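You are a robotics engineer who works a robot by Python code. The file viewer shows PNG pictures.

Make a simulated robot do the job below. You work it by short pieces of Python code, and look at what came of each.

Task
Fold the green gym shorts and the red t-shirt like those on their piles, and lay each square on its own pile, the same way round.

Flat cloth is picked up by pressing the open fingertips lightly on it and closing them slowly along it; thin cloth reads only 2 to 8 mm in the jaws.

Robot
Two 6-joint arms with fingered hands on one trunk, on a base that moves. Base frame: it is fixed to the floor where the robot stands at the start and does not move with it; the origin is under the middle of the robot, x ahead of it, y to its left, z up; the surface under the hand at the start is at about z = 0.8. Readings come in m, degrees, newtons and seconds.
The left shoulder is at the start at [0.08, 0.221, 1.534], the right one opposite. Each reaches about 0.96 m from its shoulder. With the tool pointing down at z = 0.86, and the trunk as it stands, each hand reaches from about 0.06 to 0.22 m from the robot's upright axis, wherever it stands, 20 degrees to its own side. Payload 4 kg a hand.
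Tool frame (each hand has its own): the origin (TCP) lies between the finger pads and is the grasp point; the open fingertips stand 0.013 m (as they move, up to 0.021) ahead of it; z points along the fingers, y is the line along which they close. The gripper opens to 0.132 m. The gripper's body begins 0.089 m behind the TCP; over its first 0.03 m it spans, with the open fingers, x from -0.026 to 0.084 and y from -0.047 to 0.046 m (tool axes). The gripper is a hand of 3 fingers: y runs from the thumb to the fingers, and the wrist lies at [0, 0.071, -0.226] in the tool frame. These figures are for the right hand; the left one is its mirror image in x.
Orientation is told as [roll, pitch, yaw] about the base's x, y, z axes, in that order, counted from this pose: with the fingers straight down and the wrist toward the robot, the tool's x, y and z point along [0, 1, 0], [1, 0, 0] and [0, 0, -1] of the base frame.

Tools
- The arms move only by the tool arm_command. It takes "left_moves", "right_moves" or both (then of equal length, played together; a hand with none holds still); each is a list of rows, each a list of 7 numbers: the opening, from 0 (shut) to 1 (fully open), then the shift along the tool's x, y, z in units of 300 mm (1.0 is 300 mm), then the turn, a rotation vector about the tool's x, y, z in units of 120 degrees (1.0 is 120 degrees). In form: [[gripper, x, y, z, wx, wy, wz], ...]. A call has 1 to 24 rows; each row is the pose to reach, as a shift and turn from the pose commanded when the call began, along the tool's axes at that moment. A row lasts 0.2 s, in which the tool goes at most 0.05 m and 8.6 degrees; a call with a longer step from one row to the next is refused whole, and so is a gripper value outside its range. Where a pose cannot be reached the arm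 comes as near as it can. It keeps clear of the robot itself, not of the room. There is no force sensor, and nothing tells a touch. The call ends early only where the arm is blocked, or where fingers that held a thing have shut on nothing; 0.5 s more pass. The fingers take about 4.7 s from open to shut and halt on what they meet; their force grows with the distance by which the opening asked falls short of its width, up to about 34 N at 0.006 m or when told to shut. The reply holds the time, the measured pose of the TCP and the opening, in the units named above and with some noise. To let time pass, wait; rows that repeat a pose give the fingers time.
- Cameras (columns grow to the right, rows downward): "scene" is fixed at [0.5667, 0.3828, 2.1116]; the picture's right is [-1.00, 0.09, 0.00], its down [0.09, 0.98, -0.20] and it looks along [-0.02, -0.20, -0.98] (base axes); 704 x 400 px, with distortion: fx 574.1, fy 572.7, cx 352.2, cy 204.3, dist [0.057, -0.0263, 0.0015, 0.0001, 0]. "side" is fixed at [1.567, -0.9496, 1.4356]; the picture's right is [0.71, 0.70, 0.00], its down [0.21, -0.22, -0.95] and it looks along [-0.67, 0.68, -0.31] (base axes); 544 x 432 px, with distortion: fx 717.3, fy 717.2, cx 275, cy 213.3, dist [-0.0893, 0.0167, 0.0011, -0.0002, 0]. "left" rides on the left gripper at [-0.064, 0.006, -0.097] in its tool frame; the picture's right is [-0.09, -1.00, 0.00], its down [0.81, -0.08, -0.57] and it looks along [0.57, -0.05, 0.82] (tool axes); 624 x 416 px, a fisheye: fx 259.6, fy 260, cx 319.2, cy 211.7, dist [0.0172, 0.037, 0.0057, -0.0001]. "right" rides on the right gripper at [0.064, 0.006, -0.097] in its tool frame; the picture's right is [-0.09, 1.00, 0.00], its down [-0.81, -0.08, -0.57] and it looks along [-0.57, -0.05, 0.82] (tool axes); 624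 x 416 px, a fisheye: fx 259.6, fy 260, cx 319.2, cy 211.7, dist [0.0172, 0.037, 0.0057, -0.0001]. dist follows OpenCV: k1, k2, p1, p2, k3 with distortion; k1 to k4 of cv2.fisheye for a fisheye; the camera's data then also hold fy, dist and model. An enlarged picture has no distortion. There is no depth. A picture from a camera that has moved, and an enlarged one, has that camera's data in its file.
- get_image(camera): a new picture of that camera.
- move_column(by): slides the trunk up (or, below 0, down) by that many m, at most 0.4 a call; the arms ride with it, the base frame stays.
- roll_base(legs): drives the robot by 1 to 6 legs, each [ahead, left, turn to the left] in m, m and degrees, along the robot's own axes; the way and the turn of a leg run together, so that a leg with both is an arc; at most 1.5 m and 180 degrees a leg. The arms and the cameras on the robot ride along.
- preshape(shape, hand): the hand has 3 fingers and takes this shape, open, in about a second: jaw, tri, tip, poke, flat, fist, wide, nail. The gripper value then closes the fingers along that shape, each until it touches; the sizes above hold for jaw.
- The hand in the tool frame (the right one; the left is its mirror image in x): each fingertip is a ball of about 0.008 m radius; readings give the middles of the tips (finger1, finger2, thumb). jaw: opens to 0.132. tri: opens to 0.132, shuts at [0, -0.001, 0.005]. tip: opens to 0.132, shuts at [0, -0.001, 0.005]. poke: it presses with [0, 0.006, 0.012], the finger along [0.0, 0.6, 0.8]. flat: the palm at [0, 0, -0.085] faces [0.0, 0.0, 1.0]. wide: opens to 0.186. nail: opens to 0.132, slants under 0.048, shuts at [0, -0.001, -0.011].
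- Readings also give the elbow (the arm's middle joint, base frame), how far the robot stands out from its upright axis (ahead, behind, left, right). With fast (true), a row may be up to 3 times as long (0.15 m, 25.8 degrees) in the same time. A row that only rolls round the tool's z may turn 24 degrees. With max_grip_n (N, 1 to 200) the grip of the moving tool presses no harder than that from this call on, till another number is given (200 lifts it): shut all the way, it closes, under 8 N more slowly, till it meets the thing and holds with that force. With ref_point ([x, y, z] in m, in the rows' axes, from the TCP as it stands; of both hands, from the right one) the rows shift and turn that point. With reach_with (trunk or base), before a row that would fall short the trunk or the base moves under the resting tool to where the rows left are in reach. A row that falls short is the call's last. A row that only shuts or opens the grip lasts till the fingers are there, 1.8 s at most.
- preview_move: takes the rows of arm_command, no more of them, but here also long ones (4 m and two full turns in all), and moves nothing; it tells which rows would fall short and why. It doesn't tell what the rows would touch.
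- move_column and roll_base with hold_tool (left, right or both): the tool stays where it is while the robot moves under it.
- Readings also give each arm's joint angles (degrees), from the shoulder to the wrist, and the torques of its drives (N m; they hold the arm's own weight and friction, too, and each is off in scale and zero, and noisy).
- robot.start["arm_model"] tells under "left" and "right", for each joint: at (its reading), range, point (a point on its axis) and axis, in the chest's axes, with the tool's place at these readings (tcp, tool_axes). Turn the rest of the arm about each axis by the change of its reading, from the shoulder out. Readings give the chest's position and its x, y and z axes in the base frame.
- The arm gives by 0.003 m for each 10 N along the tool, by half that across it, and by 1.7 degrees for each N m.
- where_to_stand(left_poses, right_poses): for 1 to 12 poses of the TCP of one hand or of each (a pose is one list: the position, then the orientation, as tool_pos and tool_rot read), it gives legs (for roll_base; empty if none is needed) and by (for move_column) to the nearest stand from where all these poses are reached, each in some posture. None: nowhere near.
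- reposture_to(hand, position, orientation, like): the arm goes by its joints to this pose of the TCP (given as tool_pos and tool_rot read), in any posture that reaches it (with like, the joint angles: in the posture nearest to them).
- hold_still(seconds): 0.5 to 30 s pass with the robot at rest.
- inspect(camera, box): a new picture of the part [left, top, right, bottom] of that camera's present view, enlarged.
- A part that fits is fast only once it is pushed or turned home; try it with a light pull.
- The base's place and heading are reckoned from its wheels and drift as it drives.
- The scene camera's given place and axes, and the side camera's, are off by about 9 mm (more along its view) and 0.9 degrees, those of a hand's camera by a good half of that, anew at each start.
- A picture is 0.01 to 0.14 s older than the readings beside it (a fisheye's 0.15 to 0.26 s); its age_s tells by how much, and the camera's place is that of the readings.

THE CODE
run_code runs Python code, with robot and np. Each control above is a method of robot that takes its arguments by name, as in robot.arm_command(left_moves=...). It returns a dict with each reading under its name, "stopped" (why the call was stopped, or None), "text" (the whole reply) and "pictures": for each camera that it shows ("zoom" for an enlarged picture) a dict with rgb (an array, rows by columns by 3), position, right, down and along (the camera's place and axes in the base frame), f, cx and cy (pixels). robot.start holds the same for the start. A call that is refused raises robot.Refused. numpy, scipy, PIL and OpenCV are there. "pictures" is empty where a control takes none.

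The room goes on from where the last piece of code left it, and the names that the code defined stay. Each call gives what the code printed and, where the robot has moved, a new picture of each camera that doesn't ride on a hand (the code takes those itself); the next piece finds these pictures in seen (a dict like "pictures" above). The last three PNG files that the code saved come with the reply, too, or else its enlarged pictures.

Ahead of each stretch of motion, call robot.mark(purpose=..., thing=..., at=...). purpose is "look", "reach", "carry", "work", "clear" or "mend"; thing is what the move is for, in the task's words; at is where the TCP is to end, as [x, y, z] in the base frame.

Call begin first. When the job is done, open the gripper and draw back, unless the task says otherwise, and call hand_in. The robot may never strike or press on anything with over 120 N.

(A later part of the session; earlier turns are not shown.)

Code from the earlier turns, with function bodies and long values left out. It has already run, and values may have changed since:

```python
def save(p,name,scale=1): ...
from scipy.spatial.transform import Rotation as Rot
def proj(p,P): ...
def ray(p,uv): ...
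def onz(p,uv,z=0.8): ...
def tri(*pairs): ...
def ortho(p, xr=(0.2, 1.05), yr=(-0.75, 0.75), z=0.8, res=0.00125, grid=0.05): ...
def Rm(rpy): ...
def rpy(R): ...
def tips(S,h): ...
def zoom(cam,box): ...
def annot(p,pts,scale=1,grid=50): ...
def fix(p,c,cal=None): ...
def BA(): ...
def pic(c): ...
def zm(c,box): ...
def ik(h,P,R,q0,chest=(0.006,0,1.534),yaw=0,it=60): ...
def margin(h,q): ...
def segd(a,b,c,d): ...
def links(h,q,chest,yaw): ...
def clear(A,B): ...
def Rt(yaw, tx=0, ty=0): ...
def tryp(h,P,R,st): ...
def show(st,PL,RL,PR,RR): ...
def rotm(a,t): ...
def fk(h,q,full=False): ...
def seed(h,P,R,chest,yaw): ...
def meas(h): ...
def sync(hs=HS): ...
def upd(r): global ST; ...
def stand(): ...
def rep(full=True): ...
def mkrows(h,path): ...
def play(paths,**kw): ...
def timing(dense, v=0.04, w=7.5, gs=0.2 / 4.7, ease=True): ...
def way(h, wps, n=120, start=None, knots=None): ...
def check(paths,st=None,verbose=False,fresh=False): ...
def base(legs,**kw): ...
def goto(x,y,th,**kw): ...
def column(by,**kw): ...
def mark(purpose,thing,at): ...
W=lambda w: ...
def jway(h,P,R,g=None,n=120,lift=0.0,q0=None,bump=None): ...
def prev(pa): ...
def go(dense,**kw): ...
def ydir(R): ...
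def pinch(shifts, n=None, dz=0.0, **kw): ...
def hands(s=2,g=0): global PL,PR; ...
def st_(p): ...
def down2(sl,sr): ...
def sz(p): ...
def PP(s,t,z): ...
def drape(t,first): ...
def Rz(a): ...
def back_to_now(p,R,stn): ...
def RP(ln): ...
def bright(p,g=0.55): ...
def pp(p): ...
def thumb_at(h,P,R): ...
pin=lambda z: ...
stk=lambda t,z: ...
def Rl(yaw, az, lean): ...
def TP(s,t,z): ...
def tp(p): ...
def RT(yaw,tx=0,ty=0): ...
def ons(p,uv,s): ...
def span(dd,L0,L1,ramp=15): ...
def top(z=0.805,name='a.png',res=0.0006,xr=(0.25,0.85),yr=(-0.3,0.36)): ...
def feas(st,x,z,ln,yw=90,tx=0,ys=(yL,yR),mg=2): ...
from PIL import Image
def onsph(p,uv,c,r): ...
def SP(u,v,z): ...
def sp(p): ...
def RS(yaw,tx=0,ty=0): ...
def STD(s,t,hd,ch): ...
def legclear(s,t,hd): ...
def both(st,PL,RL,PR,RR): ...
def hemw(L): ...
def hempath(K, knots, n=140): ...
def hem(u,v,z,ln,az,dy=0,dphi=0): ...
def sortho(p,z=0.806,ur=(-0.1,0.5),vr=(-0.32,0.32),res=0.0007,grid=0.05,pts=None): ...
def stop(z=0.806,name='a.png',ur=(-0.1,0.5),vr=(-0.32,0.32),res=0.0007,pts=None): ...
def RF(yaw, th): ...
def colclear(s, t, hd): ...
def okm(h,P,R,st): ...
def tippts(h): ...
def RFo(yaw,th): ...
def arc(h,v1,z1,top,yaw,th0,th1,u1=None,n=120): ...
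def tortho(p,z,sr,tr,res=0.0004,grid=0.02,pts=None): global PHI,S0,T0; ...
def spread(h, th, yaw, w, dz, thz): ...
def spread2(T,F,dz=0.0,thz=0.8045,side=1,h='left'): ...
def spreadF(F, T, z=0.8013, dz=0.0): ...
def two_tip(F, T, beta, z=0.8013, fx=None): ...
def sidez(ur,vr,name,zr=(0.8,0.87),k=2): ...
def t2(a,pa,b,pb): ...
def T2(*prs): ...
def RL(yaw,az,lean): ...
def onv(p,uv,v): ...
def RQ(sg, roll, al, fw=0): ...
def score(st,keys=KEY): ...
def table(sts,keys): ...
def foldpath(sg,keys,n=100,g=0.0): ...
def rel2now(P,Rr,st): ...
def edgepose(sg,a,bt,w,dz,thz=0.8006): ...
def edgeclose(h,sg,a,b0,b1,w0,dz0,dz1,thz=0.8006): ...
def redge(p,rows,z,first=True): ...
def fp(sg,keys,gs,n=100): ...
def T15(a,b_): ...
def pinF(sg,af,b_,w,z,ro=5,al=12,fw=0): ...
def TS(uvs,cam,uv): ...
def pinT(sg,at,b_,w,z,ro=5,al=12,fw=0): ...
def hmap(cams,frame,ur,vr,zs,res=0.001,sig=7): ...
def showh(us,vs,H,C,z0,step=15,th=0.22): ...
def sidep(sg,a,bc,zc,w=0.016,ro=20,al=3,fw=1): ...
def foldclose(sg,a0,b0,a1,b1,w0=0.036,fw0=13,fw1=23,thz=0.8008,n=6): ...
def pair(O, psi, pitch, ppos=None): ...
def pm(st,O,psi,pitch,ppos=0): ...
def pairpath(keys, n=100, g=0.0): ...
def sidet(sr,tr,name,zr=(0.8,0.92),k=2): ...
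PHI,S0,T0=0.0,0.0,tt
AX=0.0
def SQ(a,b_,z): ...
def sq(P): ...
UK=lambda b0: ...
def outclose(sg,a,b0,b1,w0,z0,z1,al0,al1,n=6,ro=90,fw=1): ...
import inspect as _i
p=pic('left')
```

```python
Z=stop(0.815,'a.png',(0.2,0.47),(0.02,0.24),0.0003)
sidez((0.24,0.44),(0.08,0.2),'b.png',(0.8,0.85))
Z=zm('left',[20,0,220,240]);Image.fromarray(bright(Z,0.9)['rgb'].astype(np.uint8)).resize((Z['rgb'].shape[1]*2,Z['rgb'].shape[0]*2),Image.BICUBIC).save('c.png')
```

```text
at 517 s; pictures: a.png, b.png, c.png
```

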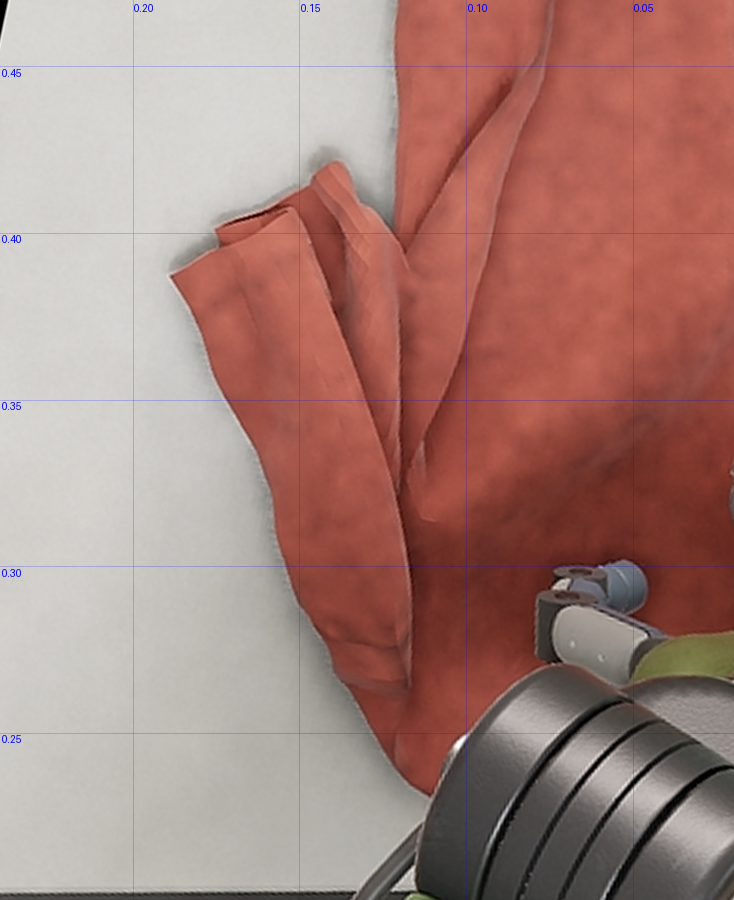

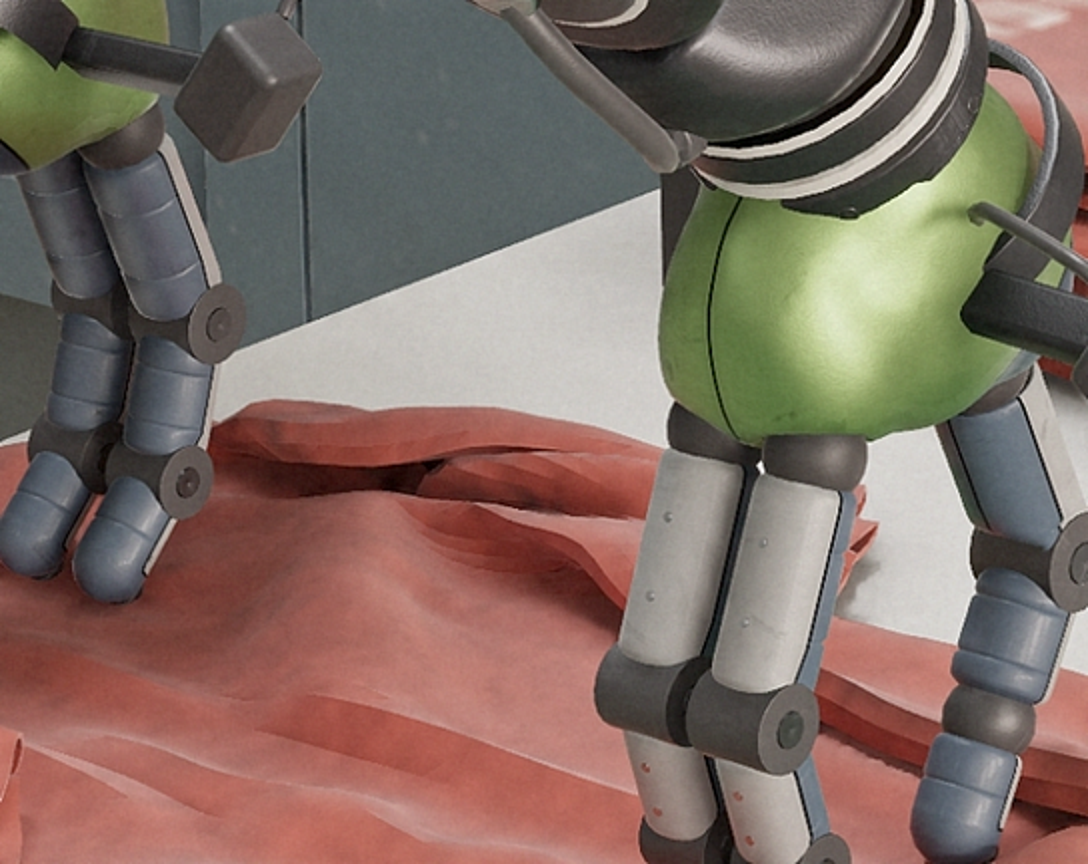

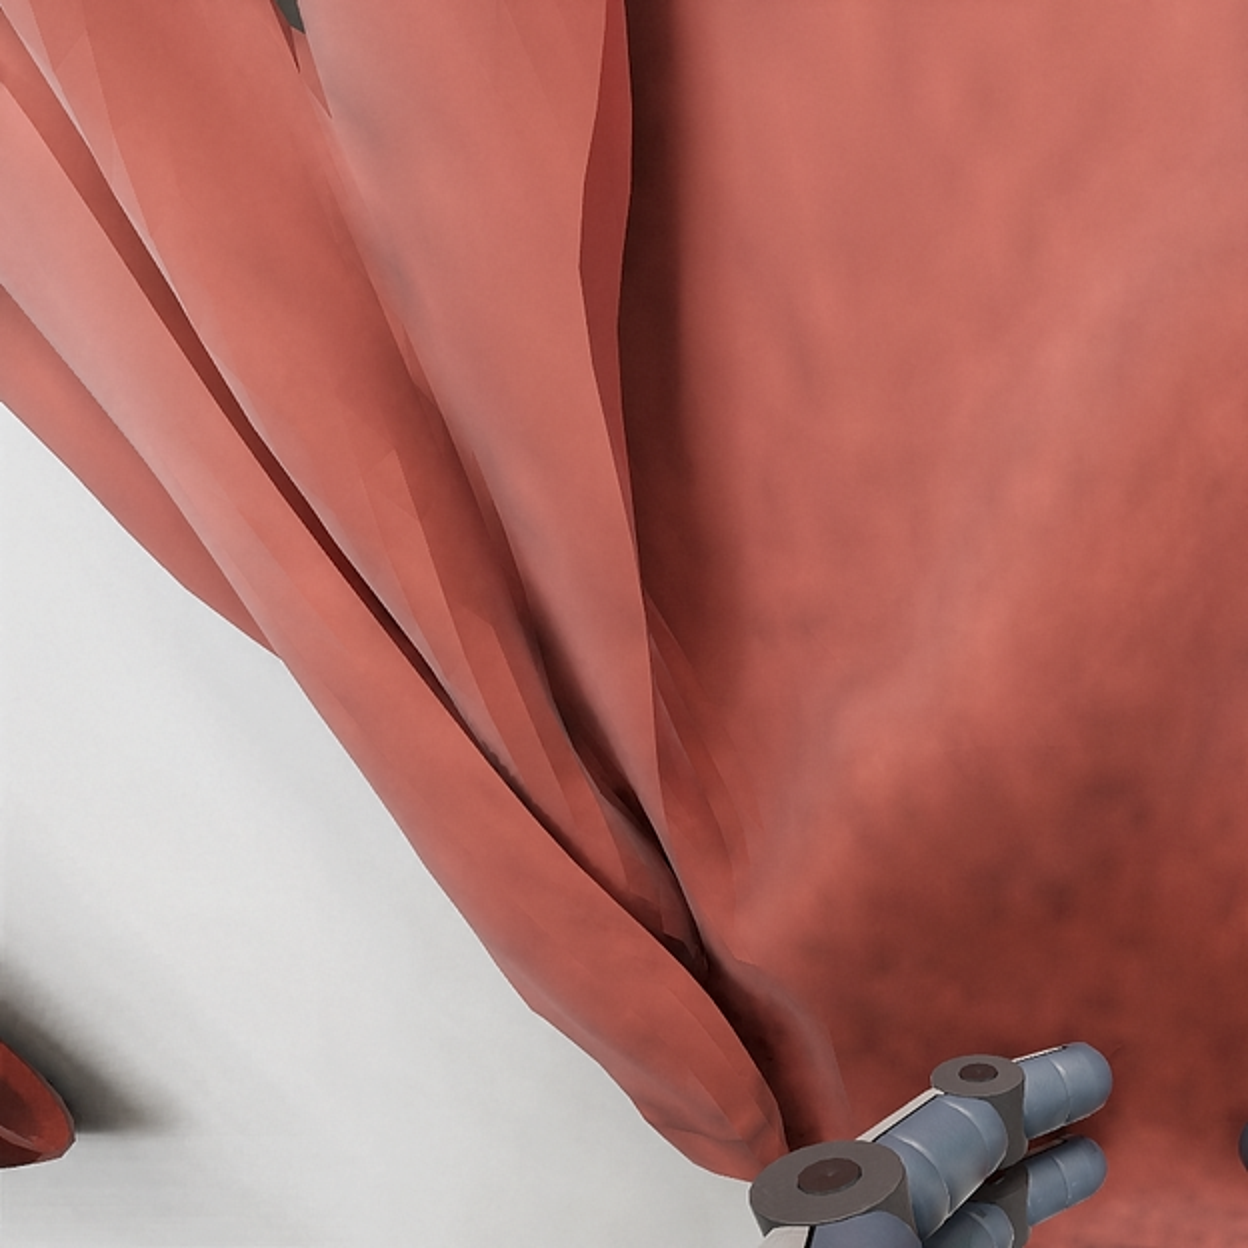

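```python
Rr=RQ(1,108,4,1);P1=SQ(0.366,0.176,0.852)
mark('reach','red t-shirt',SQ(0.368,0.178,0.82))
pa={'left':way('left',[(SQ(0.288,0.035,0.85),None,None),(SQ(0.33,0.11,0.868),RQ(1,100,2,1),None),(P1,Rr,W(0.03))])}
print(go(pa,v=0.03));rep()
p=pic('left');Image.fromarray(bright(p,0.9)['rgb'].astype(np.uint8)).resize((1248,832),Image.BICUBIC).save('c.png')
Z=stop(0.808,'a.png',(0.12,0.72),(-0.3,0.3),0.0007)
sidez((0.24,0.44),(0.08,0.2),'b.png',(0.8,0.85));pL=p;print(tippts('left'))
```

```text
rows 9 clear 0.092 min elbow/wrist z 1.044 {'left': 'err 0.0001 margin 35 jump 6 minz 0.828'}
True
left [0.3422 0.231  0.8525] [0.3, 3.9, 114.2] open 0.0304 err mm [ 0.2 -0.2  0.5] 0.3deg q [  6 -18 104  44 -80  96]
right [0.5164 0.0967 0.8162] [0.2, 0.2, -83.7] open 0.0292 err mm [-0.   0.6  1.6] 0.3deg q [-20  17  60  41 -67  97]
t 519.0 base [-0.009, 0.025, 6.2] chest [-0.0036, 0.0255, 1.4995]
[array([0.371, 0.2  , 0.846]), array([0.347, 0.193, 0.846]), array([0.373, 0.153, 0.849])]
at 519 s; pictures: scene, side, c.png, a.png, b.png
```

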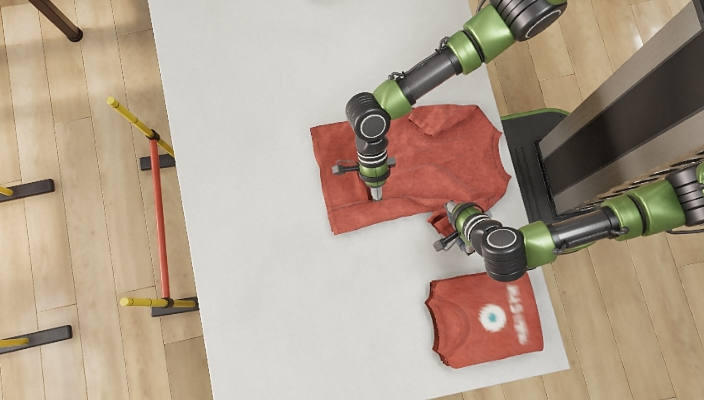

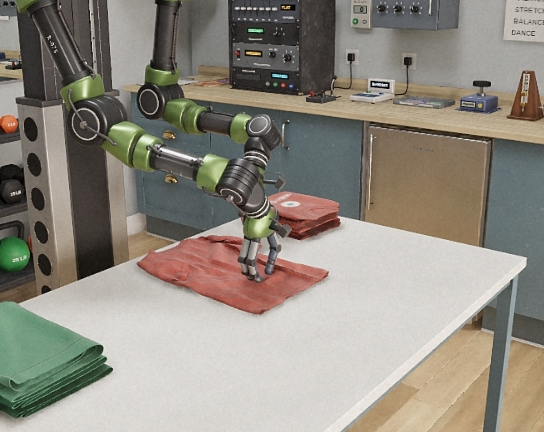

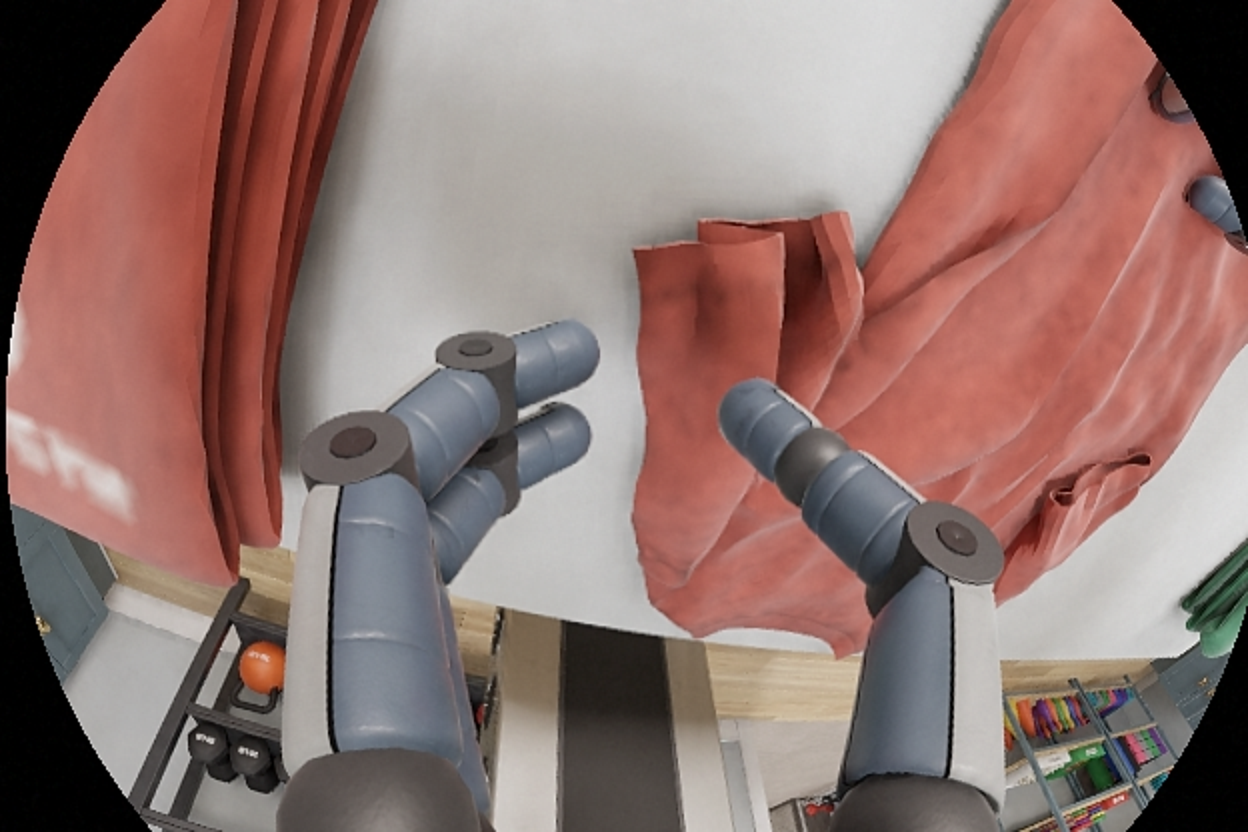

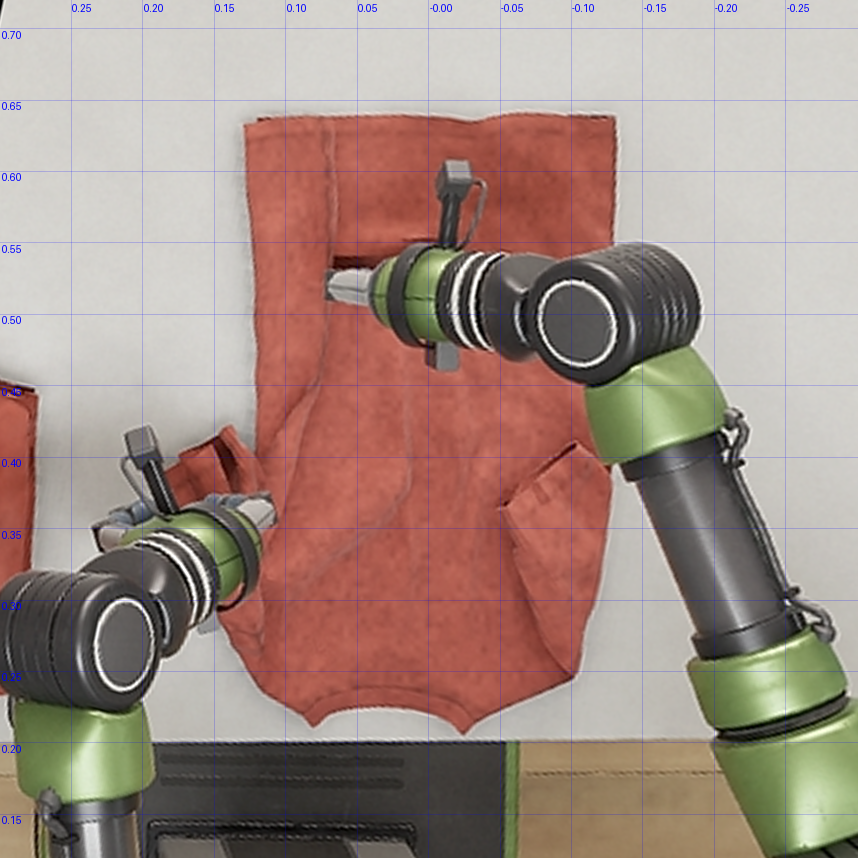

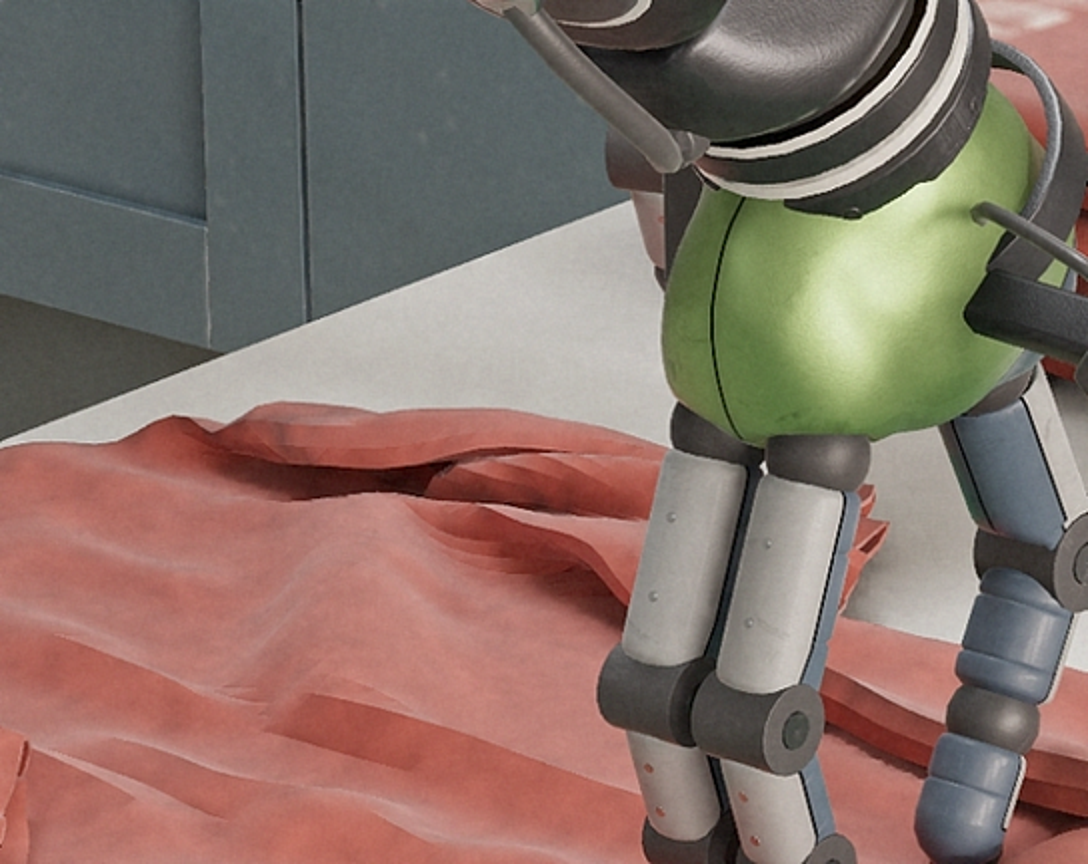

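```python
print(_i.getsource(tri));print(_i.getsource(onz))
sc=pic('scene')
for nm,(u_,v_),px in [('corner',(0.3875,0.1888),(633,250)),('band inner',(0.4077,0.1527),(783,235)),('under pleat',(0.4013,0.175),(699,219)),('under corner',(0.421,0.138),(847,212))]:
    uv=proj(sc,SP(u_,v_,0.815)[None])[0]
    r=tri([(sc,uv),(pL,(px[0]/2,px[1]/2))]) if True else None
    print(nm,r, sp(r[0]) if isinstance(r,tuple) else sp(r))
```

```text
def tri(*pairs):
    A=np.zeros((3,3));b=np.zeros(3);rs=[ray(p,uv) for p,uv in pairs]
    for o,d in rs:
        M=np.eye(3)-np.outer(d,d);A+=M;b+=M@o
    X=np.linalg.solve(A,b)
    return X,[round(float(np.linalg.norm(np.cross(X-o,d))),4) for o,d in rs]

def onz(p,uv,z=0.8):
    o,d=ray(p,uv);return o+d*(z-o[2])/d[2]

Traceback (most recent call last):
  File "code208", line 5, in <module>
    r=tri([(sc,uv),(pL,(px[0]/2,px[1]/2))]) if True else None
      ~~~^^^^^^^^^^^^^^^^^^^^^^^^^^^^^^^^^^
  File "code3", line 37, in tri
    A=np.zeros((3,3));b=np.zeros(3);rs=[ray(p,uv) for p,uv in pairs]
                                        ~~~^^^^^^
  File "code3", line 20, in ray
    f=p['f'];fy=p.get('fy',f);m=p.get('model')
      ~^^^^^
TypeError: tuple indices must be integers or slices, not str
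at 519 s; pictures: none, as the robot has not moved
```

```python
for nm,(u_,v_),px in [('corner',(0.3875,0.1888),(633,250)),('band inner',(0.4077,0.1527),(783,235)),('under pleat',(0.4013,0.175),(699,219)),('under corner',(0.421,0.138),(847,212))]:
    uv=proj(sc,SP(u_,v_,0.815)[None])[0]
    r=tri((sc,uv),(pL,(px[0]/2,px[1]/2)))
    print(nm,sp(r[0]),r[1])
for px in [(633,250),(638,340),(645,420),(783,235),(775,350),(699,219)]:
    print(px,[sp(onz(pL,(px[0]/2,px[1]/2),z)) for z in (0.805,0.815,0.825)])
```

```text
corner [0.383 0.187 0.789] [0.0003, 0.0003]
band inner [0.408 0.152 0.808] [0.0011, 0.0011]
under pleat [0.399 0.173 0.795] [0.0014, 0.0014]
under corner [0.422 0.138 0.809] [0.002, 0.002]
(633, 250) [array([0.387, 0.19 , 0.805]), array([0.389, 0.191, 0.815]), array([0.392, 0.193, 0.825])]
(638, 340) [array([0.361, 0.177, 0.805]), array([0.365, 0.18 , 0.815]), array([0.369, 0.182, 0.825])]
(645, 420) [array([0.333, 0.163, 0.805]), array([0.34 , 0.166, 0.815]), array([0.346, 0.17 , 0.825])]
(783, 235) [array([0.409, 0.151, 0.805]), array([0.41 , 0.156, 0.815]), array([0.411, 0.16 , 0.825])]
(775, 350) [array([0.374, 0.134, 0.805]), array([0.377, 0.14 , 0.815]), array([0.381, 0.145, 0.825])]
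(699, 219) [array([0.402, 0.176, 0.805]), array([0.404, 0.179, 0.815]), array([0.405, 0.181, 0.825])]
at 519 s; pictures: none, as the robot has not moved
```

```python
def RY(yaw,tilt,fw=0):
    # y axis (thumb->fingers) along yaw; tilt>0: the fingers' side is lower than the thumb's
    Rr=RL(yaw,yaw+180,tilt);a=np.radians(6.5+PHI)
    return Rot.from_rotvec(np.radians(fw)*np.array([np.sin(a),-np.cos(a),0])).as_matrix()@Rr
def fpose(f,z,w,Rr): return SP(f[0],f[1],z+0.008)-Rr@np.array([0,w/2+0.008,0.0055]),Rr,W(w)
def tipsof(h,pose):
    p,Rr,g=pose;w=g*0.132
    return [sp(p+Rr@np.array(a)) for a in ([0.012,w/2+0.008,0.005],[-0.012,w/2+0.008,0.005],[0,-(w/2+0.009),0.004])]
def fclose(f0,f1,z0,z1,w0,Rr,n=5):
    f0=np.array(f0);f1=np.array(f1)
    Lp=[fpose(f0+(f1-f0)*i/n,z0+(z1-z0)*i/n,w0+(0.008-w0)*i/n,Rr) for i in range(n+1)]
    return Lp+[(Lp[-1][0],Rr,0.0)]*3
S=np.array([0.367,0.180]);nn=np.array([np.cos(np.radians(113)),np.sin(np.radians(113))])
Rr=RY(113,9);Lp=fclose(S+0.011*nn,S+0.001*nn,0.8003,0.8003,0.028,Rr)
print(tipsof('left',Lp[0]),tipsof('left',Lp[5]))
print(go({'left':way('left',[Lp[0]])},v=0.018))
print(play({'left':Lp[1:]}));rep();print(tippts('left'))
p=pic('left');Image.fromarray(bright(p,0.9)['rgb'].astype(np.uint8)).resize((1248,832),Image.BICUBIC).save('c.png')
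```

```text
[array([0.352, 0.186, 0.809]), array([0.374, 0.195, 0.809]), array([0.38 , 0.149, 0.817])] [array([0.356, 0.176, 0.809]), array([0.378, 0.186, 0.809]), array([0.376, 0.158, 0.814])]
rows 2 clear 0.117 min elbow/wrist z 1.029 {'left': 'err 0.0000 margin 39 jump 5 minz 0.817'}
True
True
left [0.3475 0.2263 0.8156] [-0.1, 9.0, 119.3] open 0.0076 err mm [ 0.  -0.3 -0. ] 0.2deg q [  8 -17  96  50 -72  91]
right [0.5164 0.0969 0.8163] [0.3, 0.2, -83.7] open 0.0288 err mm [-0.   0.8  1.7] 0.4deg q [-20  17  60  41 -67  97]
t 522.3 base [-0.009, 0.025, 6.2] chest [-0.0037, 0.0255, 1.4995]
[array([0.38 , 0.18 , 0.813]), array([0.358, 0.171, 0.812]), array([0.372, 0.166, 0.817])]
at 522 s; pictures: scene, side, c.png
```

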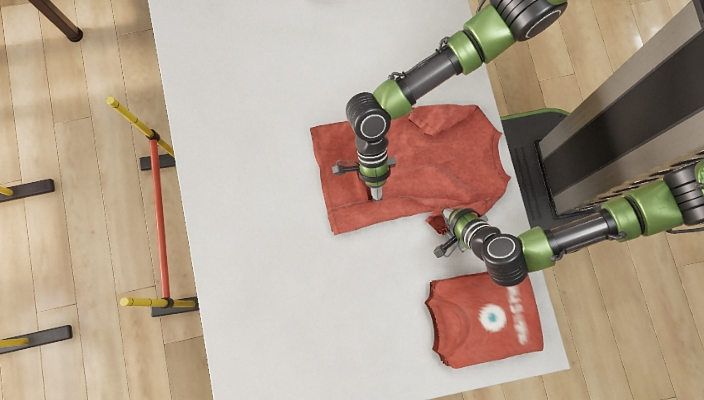

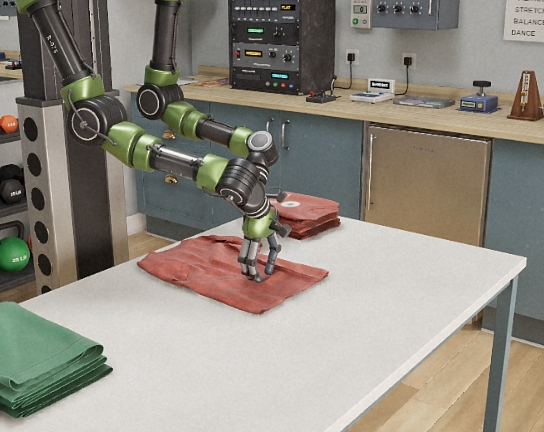

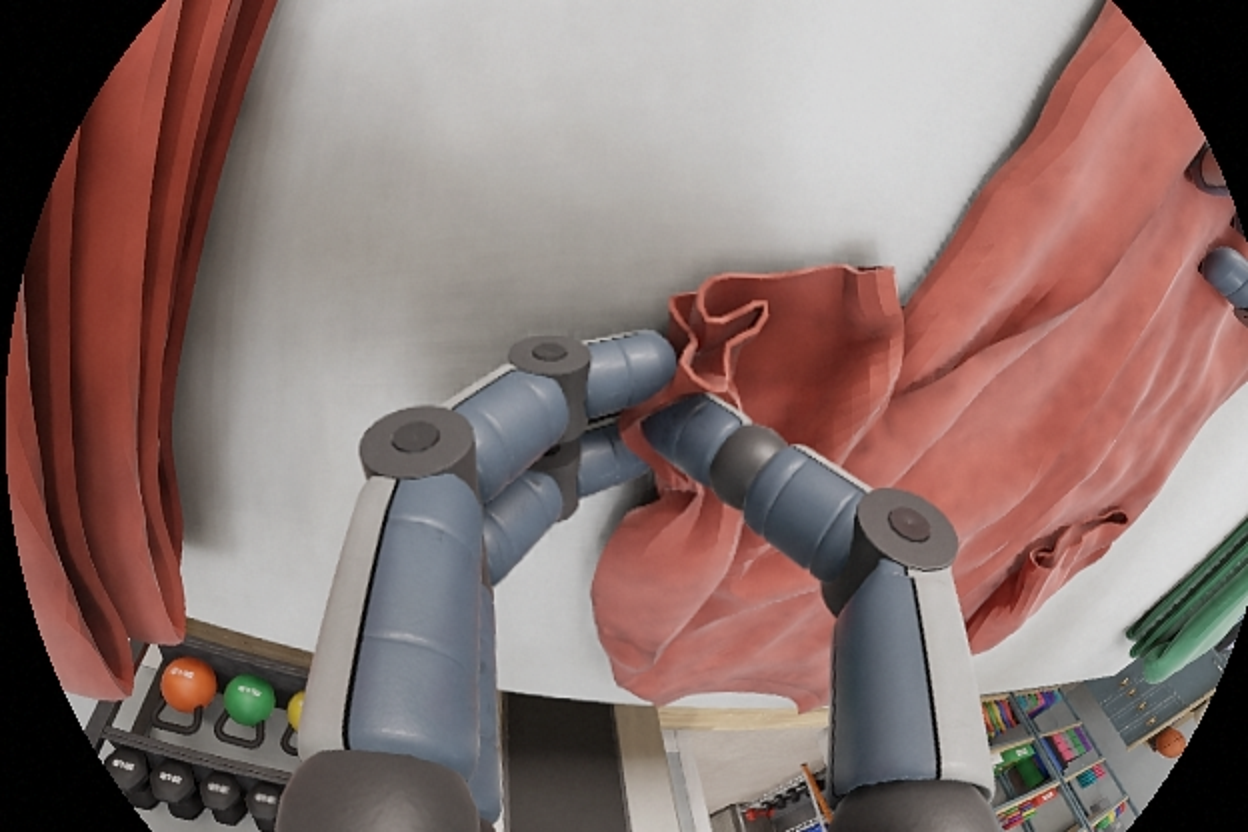

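```python
mark('work','red t-shirt',SQ(0.32,0.0,0.828))
pa={'left':way('left',[(SQ(0.355,0.18,0.85),RY(106,9),0),(SQ(0.333,0.162,0.89),RY(90,6),0),(SQ(0.322,0.112,0.908),RY(72,-2),0)])}
print(go(pa,v=0.02));rep()
p=pic('left');Image.fromarray(bright(p,0.9)['rgb'].astype(np.uint8)).resize((1248,832),Image.BICUBIC).save('c.png')
Z=stop(0.808,'a.png',(0.12,0.72),(-0.3,0.3),0.0007)
sidez((0.2,0.46),(0.0,0.2),'b.png',(0.8,0.92))
```

```text
rows 9 clear 0.111 min elbow/wrist z 1.035 {'left': 'err 0.0002 margin 16 jump 6 minz 0.824'}
True
left [0.3053 0.1622 0.908 ] [-0.1, -2.2, 78.5] open 0.0074 err mm [-0.3 -0.4 -0. ] 0.2deg q [-13 -18 115  38 -99  90]
right [0.5164 0.0968 0.8161] [0.2, 0.2, -83.6] open 0.0298 err mm [-0.   0.7  1.5] 0.3deg q [-20  17  60  41 -67  97]
t 524.6 base [-0.009, 0.025, 6.2] chest [-0.0036, 0.0254, 1.4994]
at 525 s; pictures: scene, side, c.png, a.png, b.png
```

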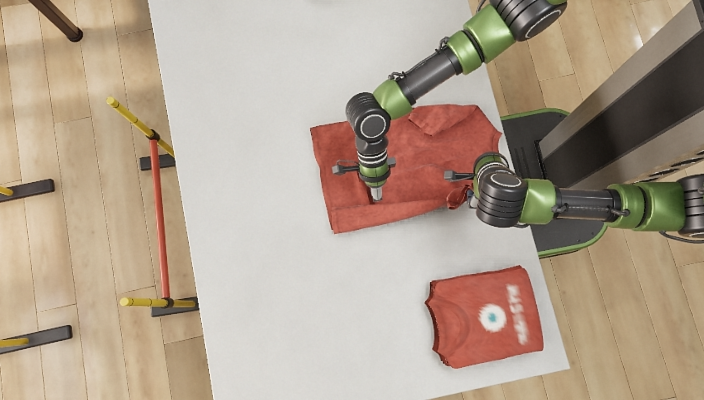

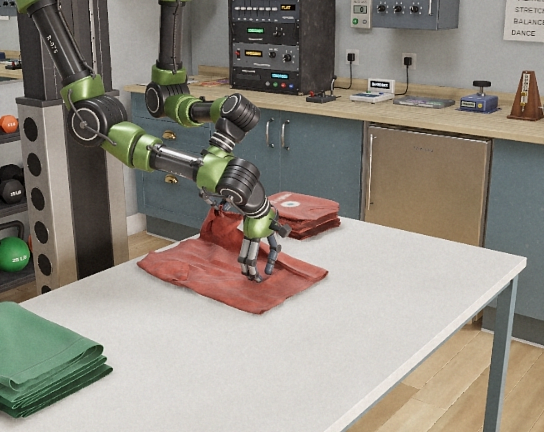

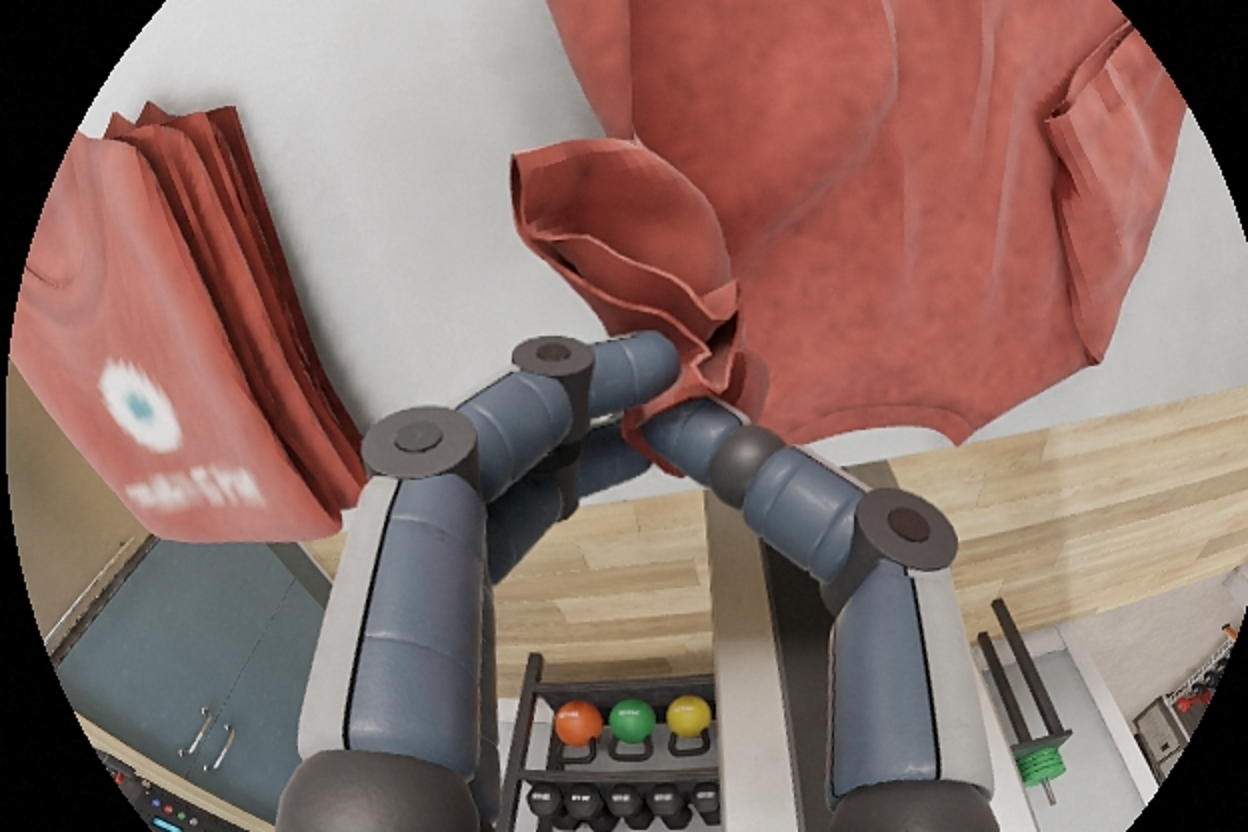

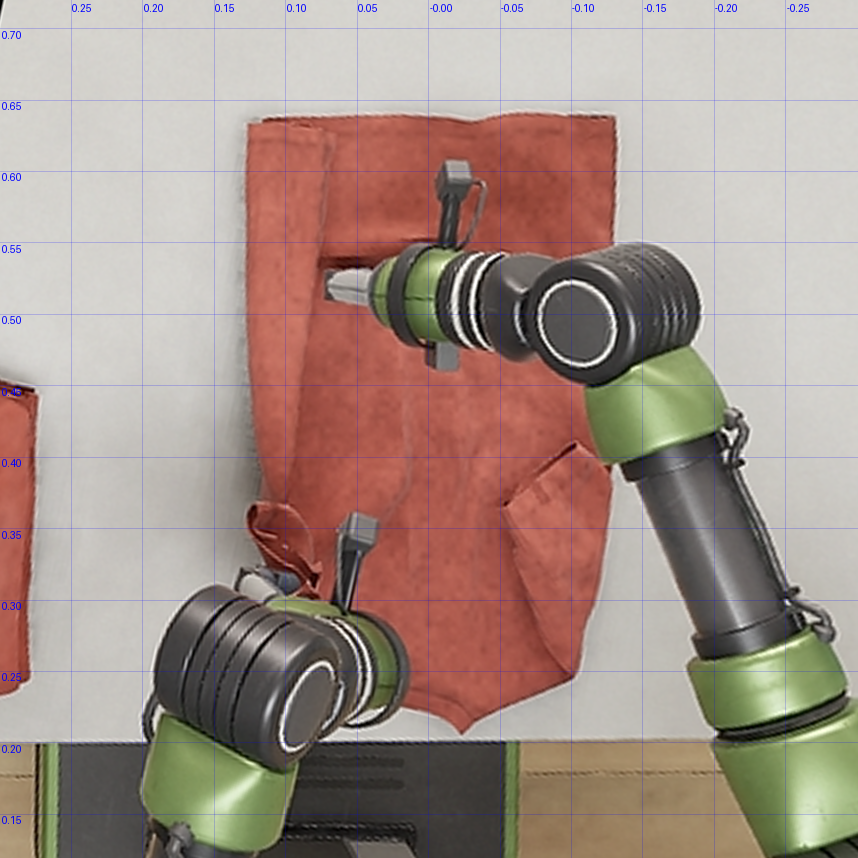

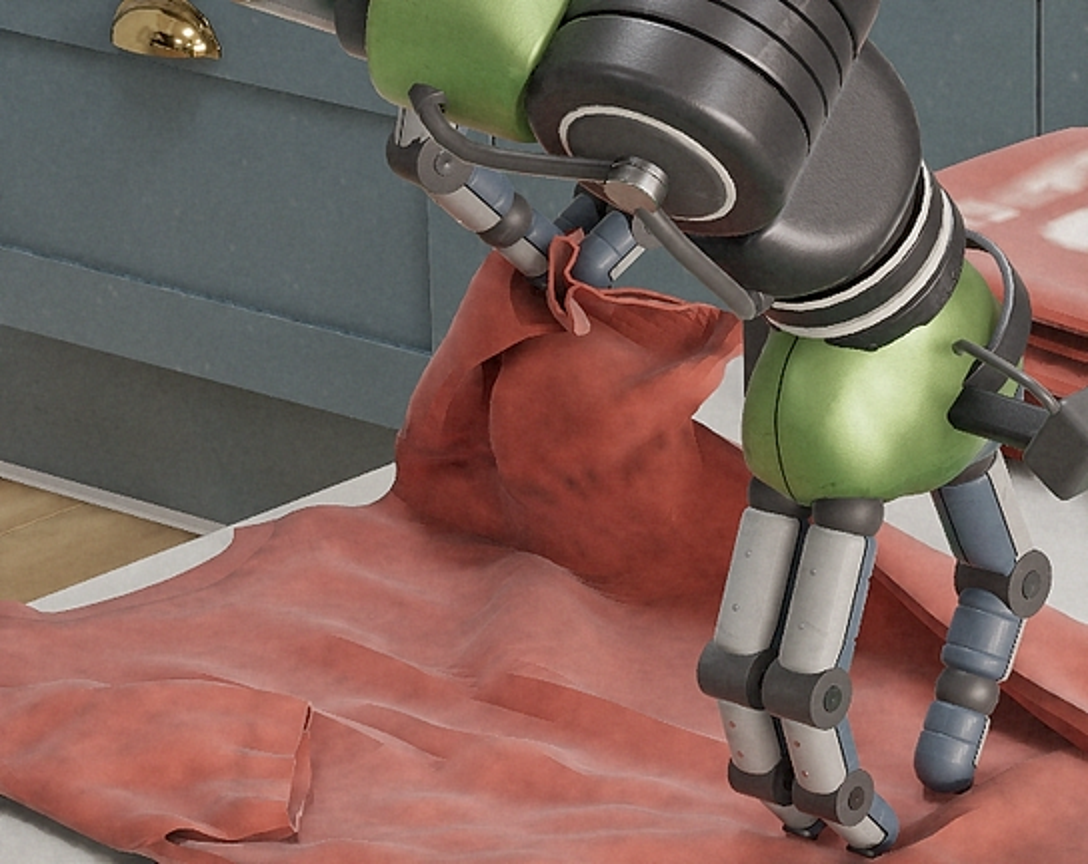

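```python
pa={'left':way('left',[(SQ(0.318,0.062,0.893),RY(62,-14),0),(SQ(0.318,0.025,0.862),RY(55,-24),0),(SQ(0.318,0.008,0.836),RY(52,-30),0)])}
check(timing(pa,v=0.018))
print(go(pa,v=0.018));rep()
p=pic('left');Image.fromarray(bright(p,0.9)['rgb'].astype(np.uint8)).resize((1248,832),Image.BICUBIC).save('c.png')
Z=stop(0.812,'a.png',(0.12,0.72),(-0.3,0.3),0.0007)
sidez((0.2,0.46),(-0.05,0.15),'b.png',(0.8,0.87))
```

```text
rows 9 clear -0.014 min elbow/wrist z 1.044 {'left': 'err 0.0000 margin 17 jump 7 minz 0.836'}
rows 9 clear -0.014 min elbow/wrist z 1.044 {'left': 'err 0.0000 margin 17 jump 7 minz 0.836'}
True
left [0.3131 0.0583 0.8355] [-0.2, -30.1, 58.3] open 0.0072 err mm [-0.3 -0.6 -0.5] 0.4deg q [-52  -7  94  10 -84 103]
right [0.5165 0.0969 0.8162] [0.2, 0.3, -83.6] open 0.0288 err mm [0.1 0.8 1.6] 0.4deg q [-20  17  60  41 -67  97]
t 527.1 base [-0.009, 0.0251, 6.2] chest [-0.0035, 0.0251, 1.4995]
at 527 s; pictures: scene, side, c.png, a.png, b.png
```

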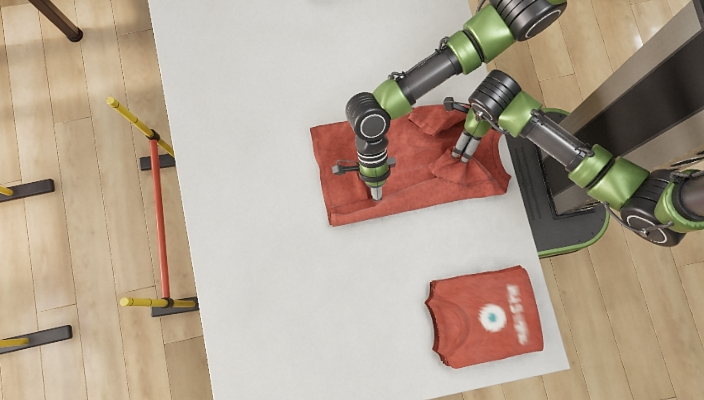

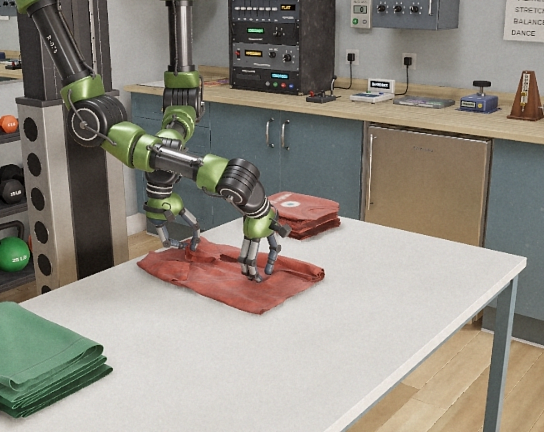

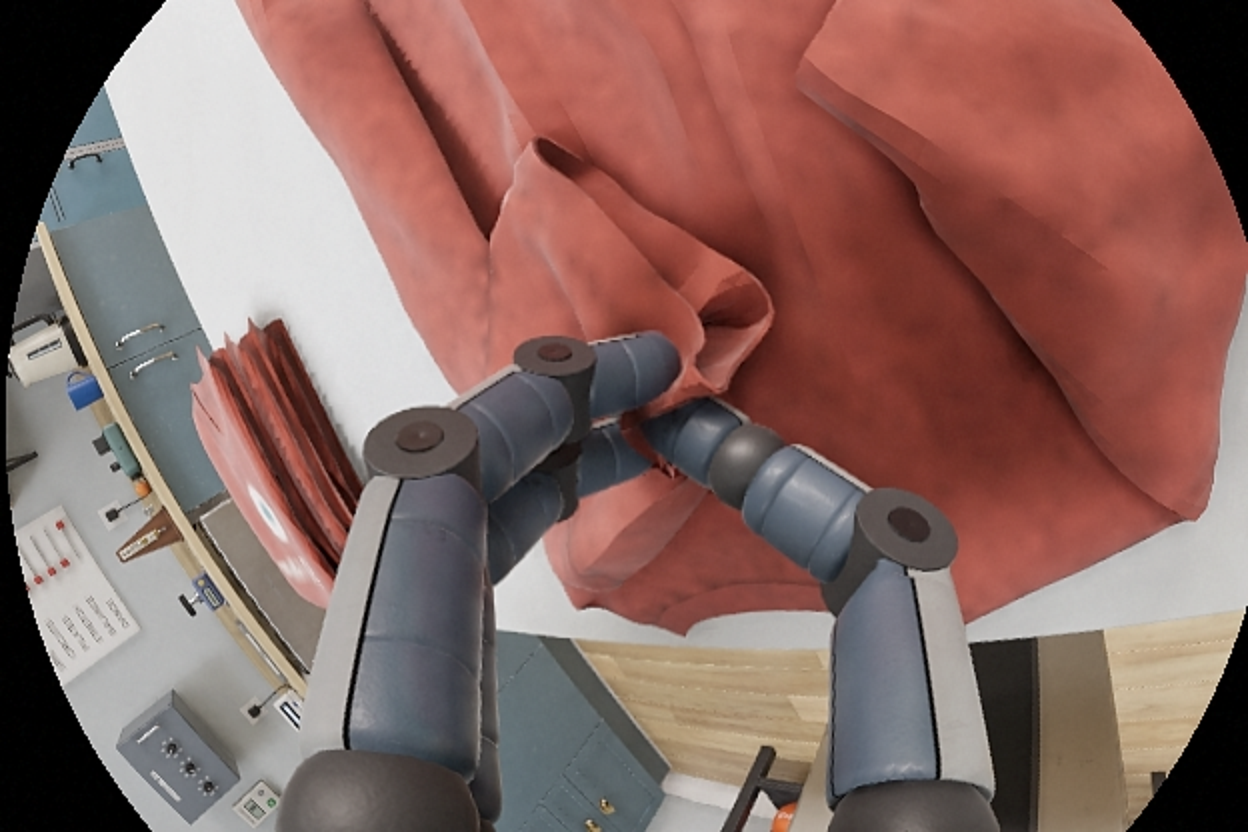

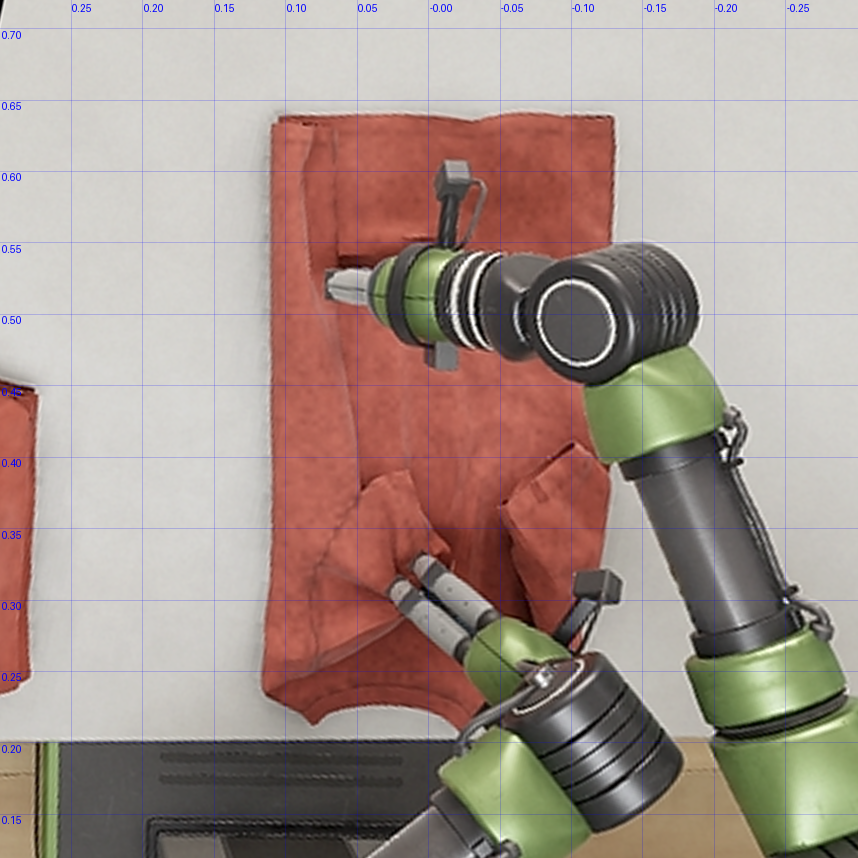

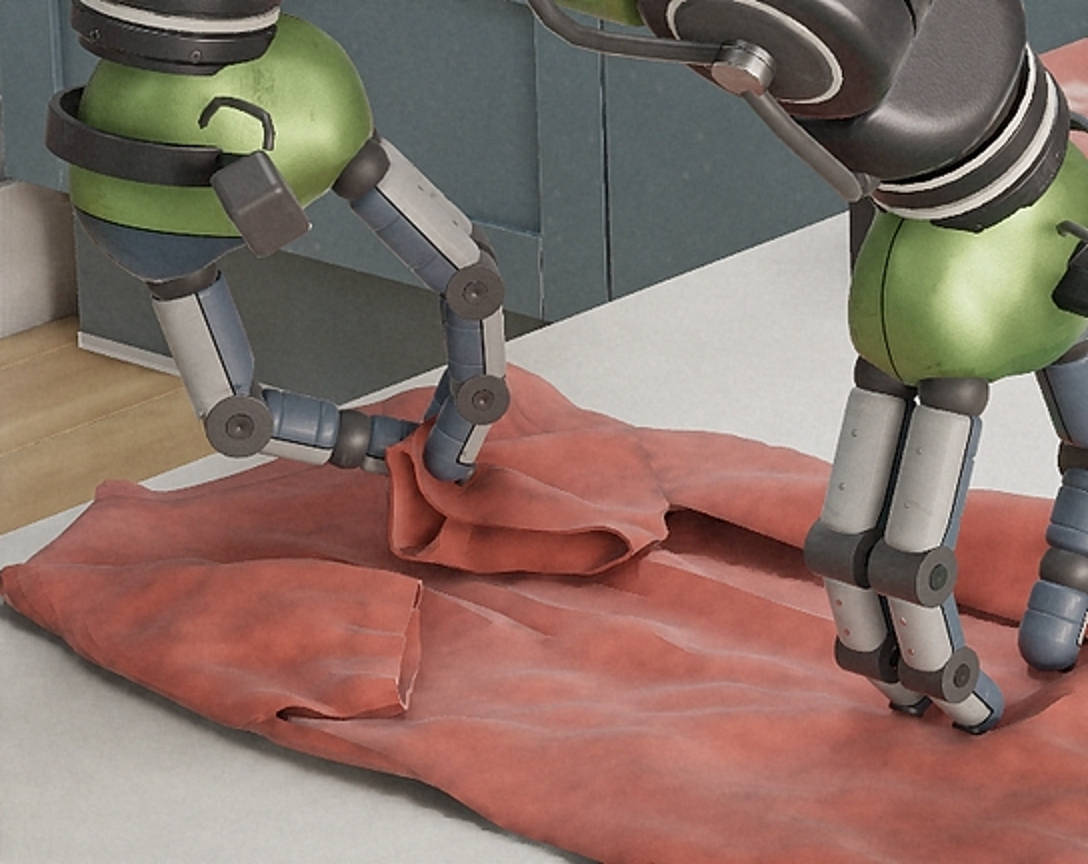

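```python
sidez((0.55,0.66),(0.03,0.14),'a.png',(0.8,0.84))
p=pic('right');Image.fromarray(bright(p,0.9)['rgb'].astype(np.uint8)).resize((1248,832),Image.BICUBIC).save('b.png')
Z=stop(0.815,'c.png',(0.44,0.68),(-0.03,0.17),0.0003)
```

```text
at 527 s; pictures: a.png, b.png, c.png
```

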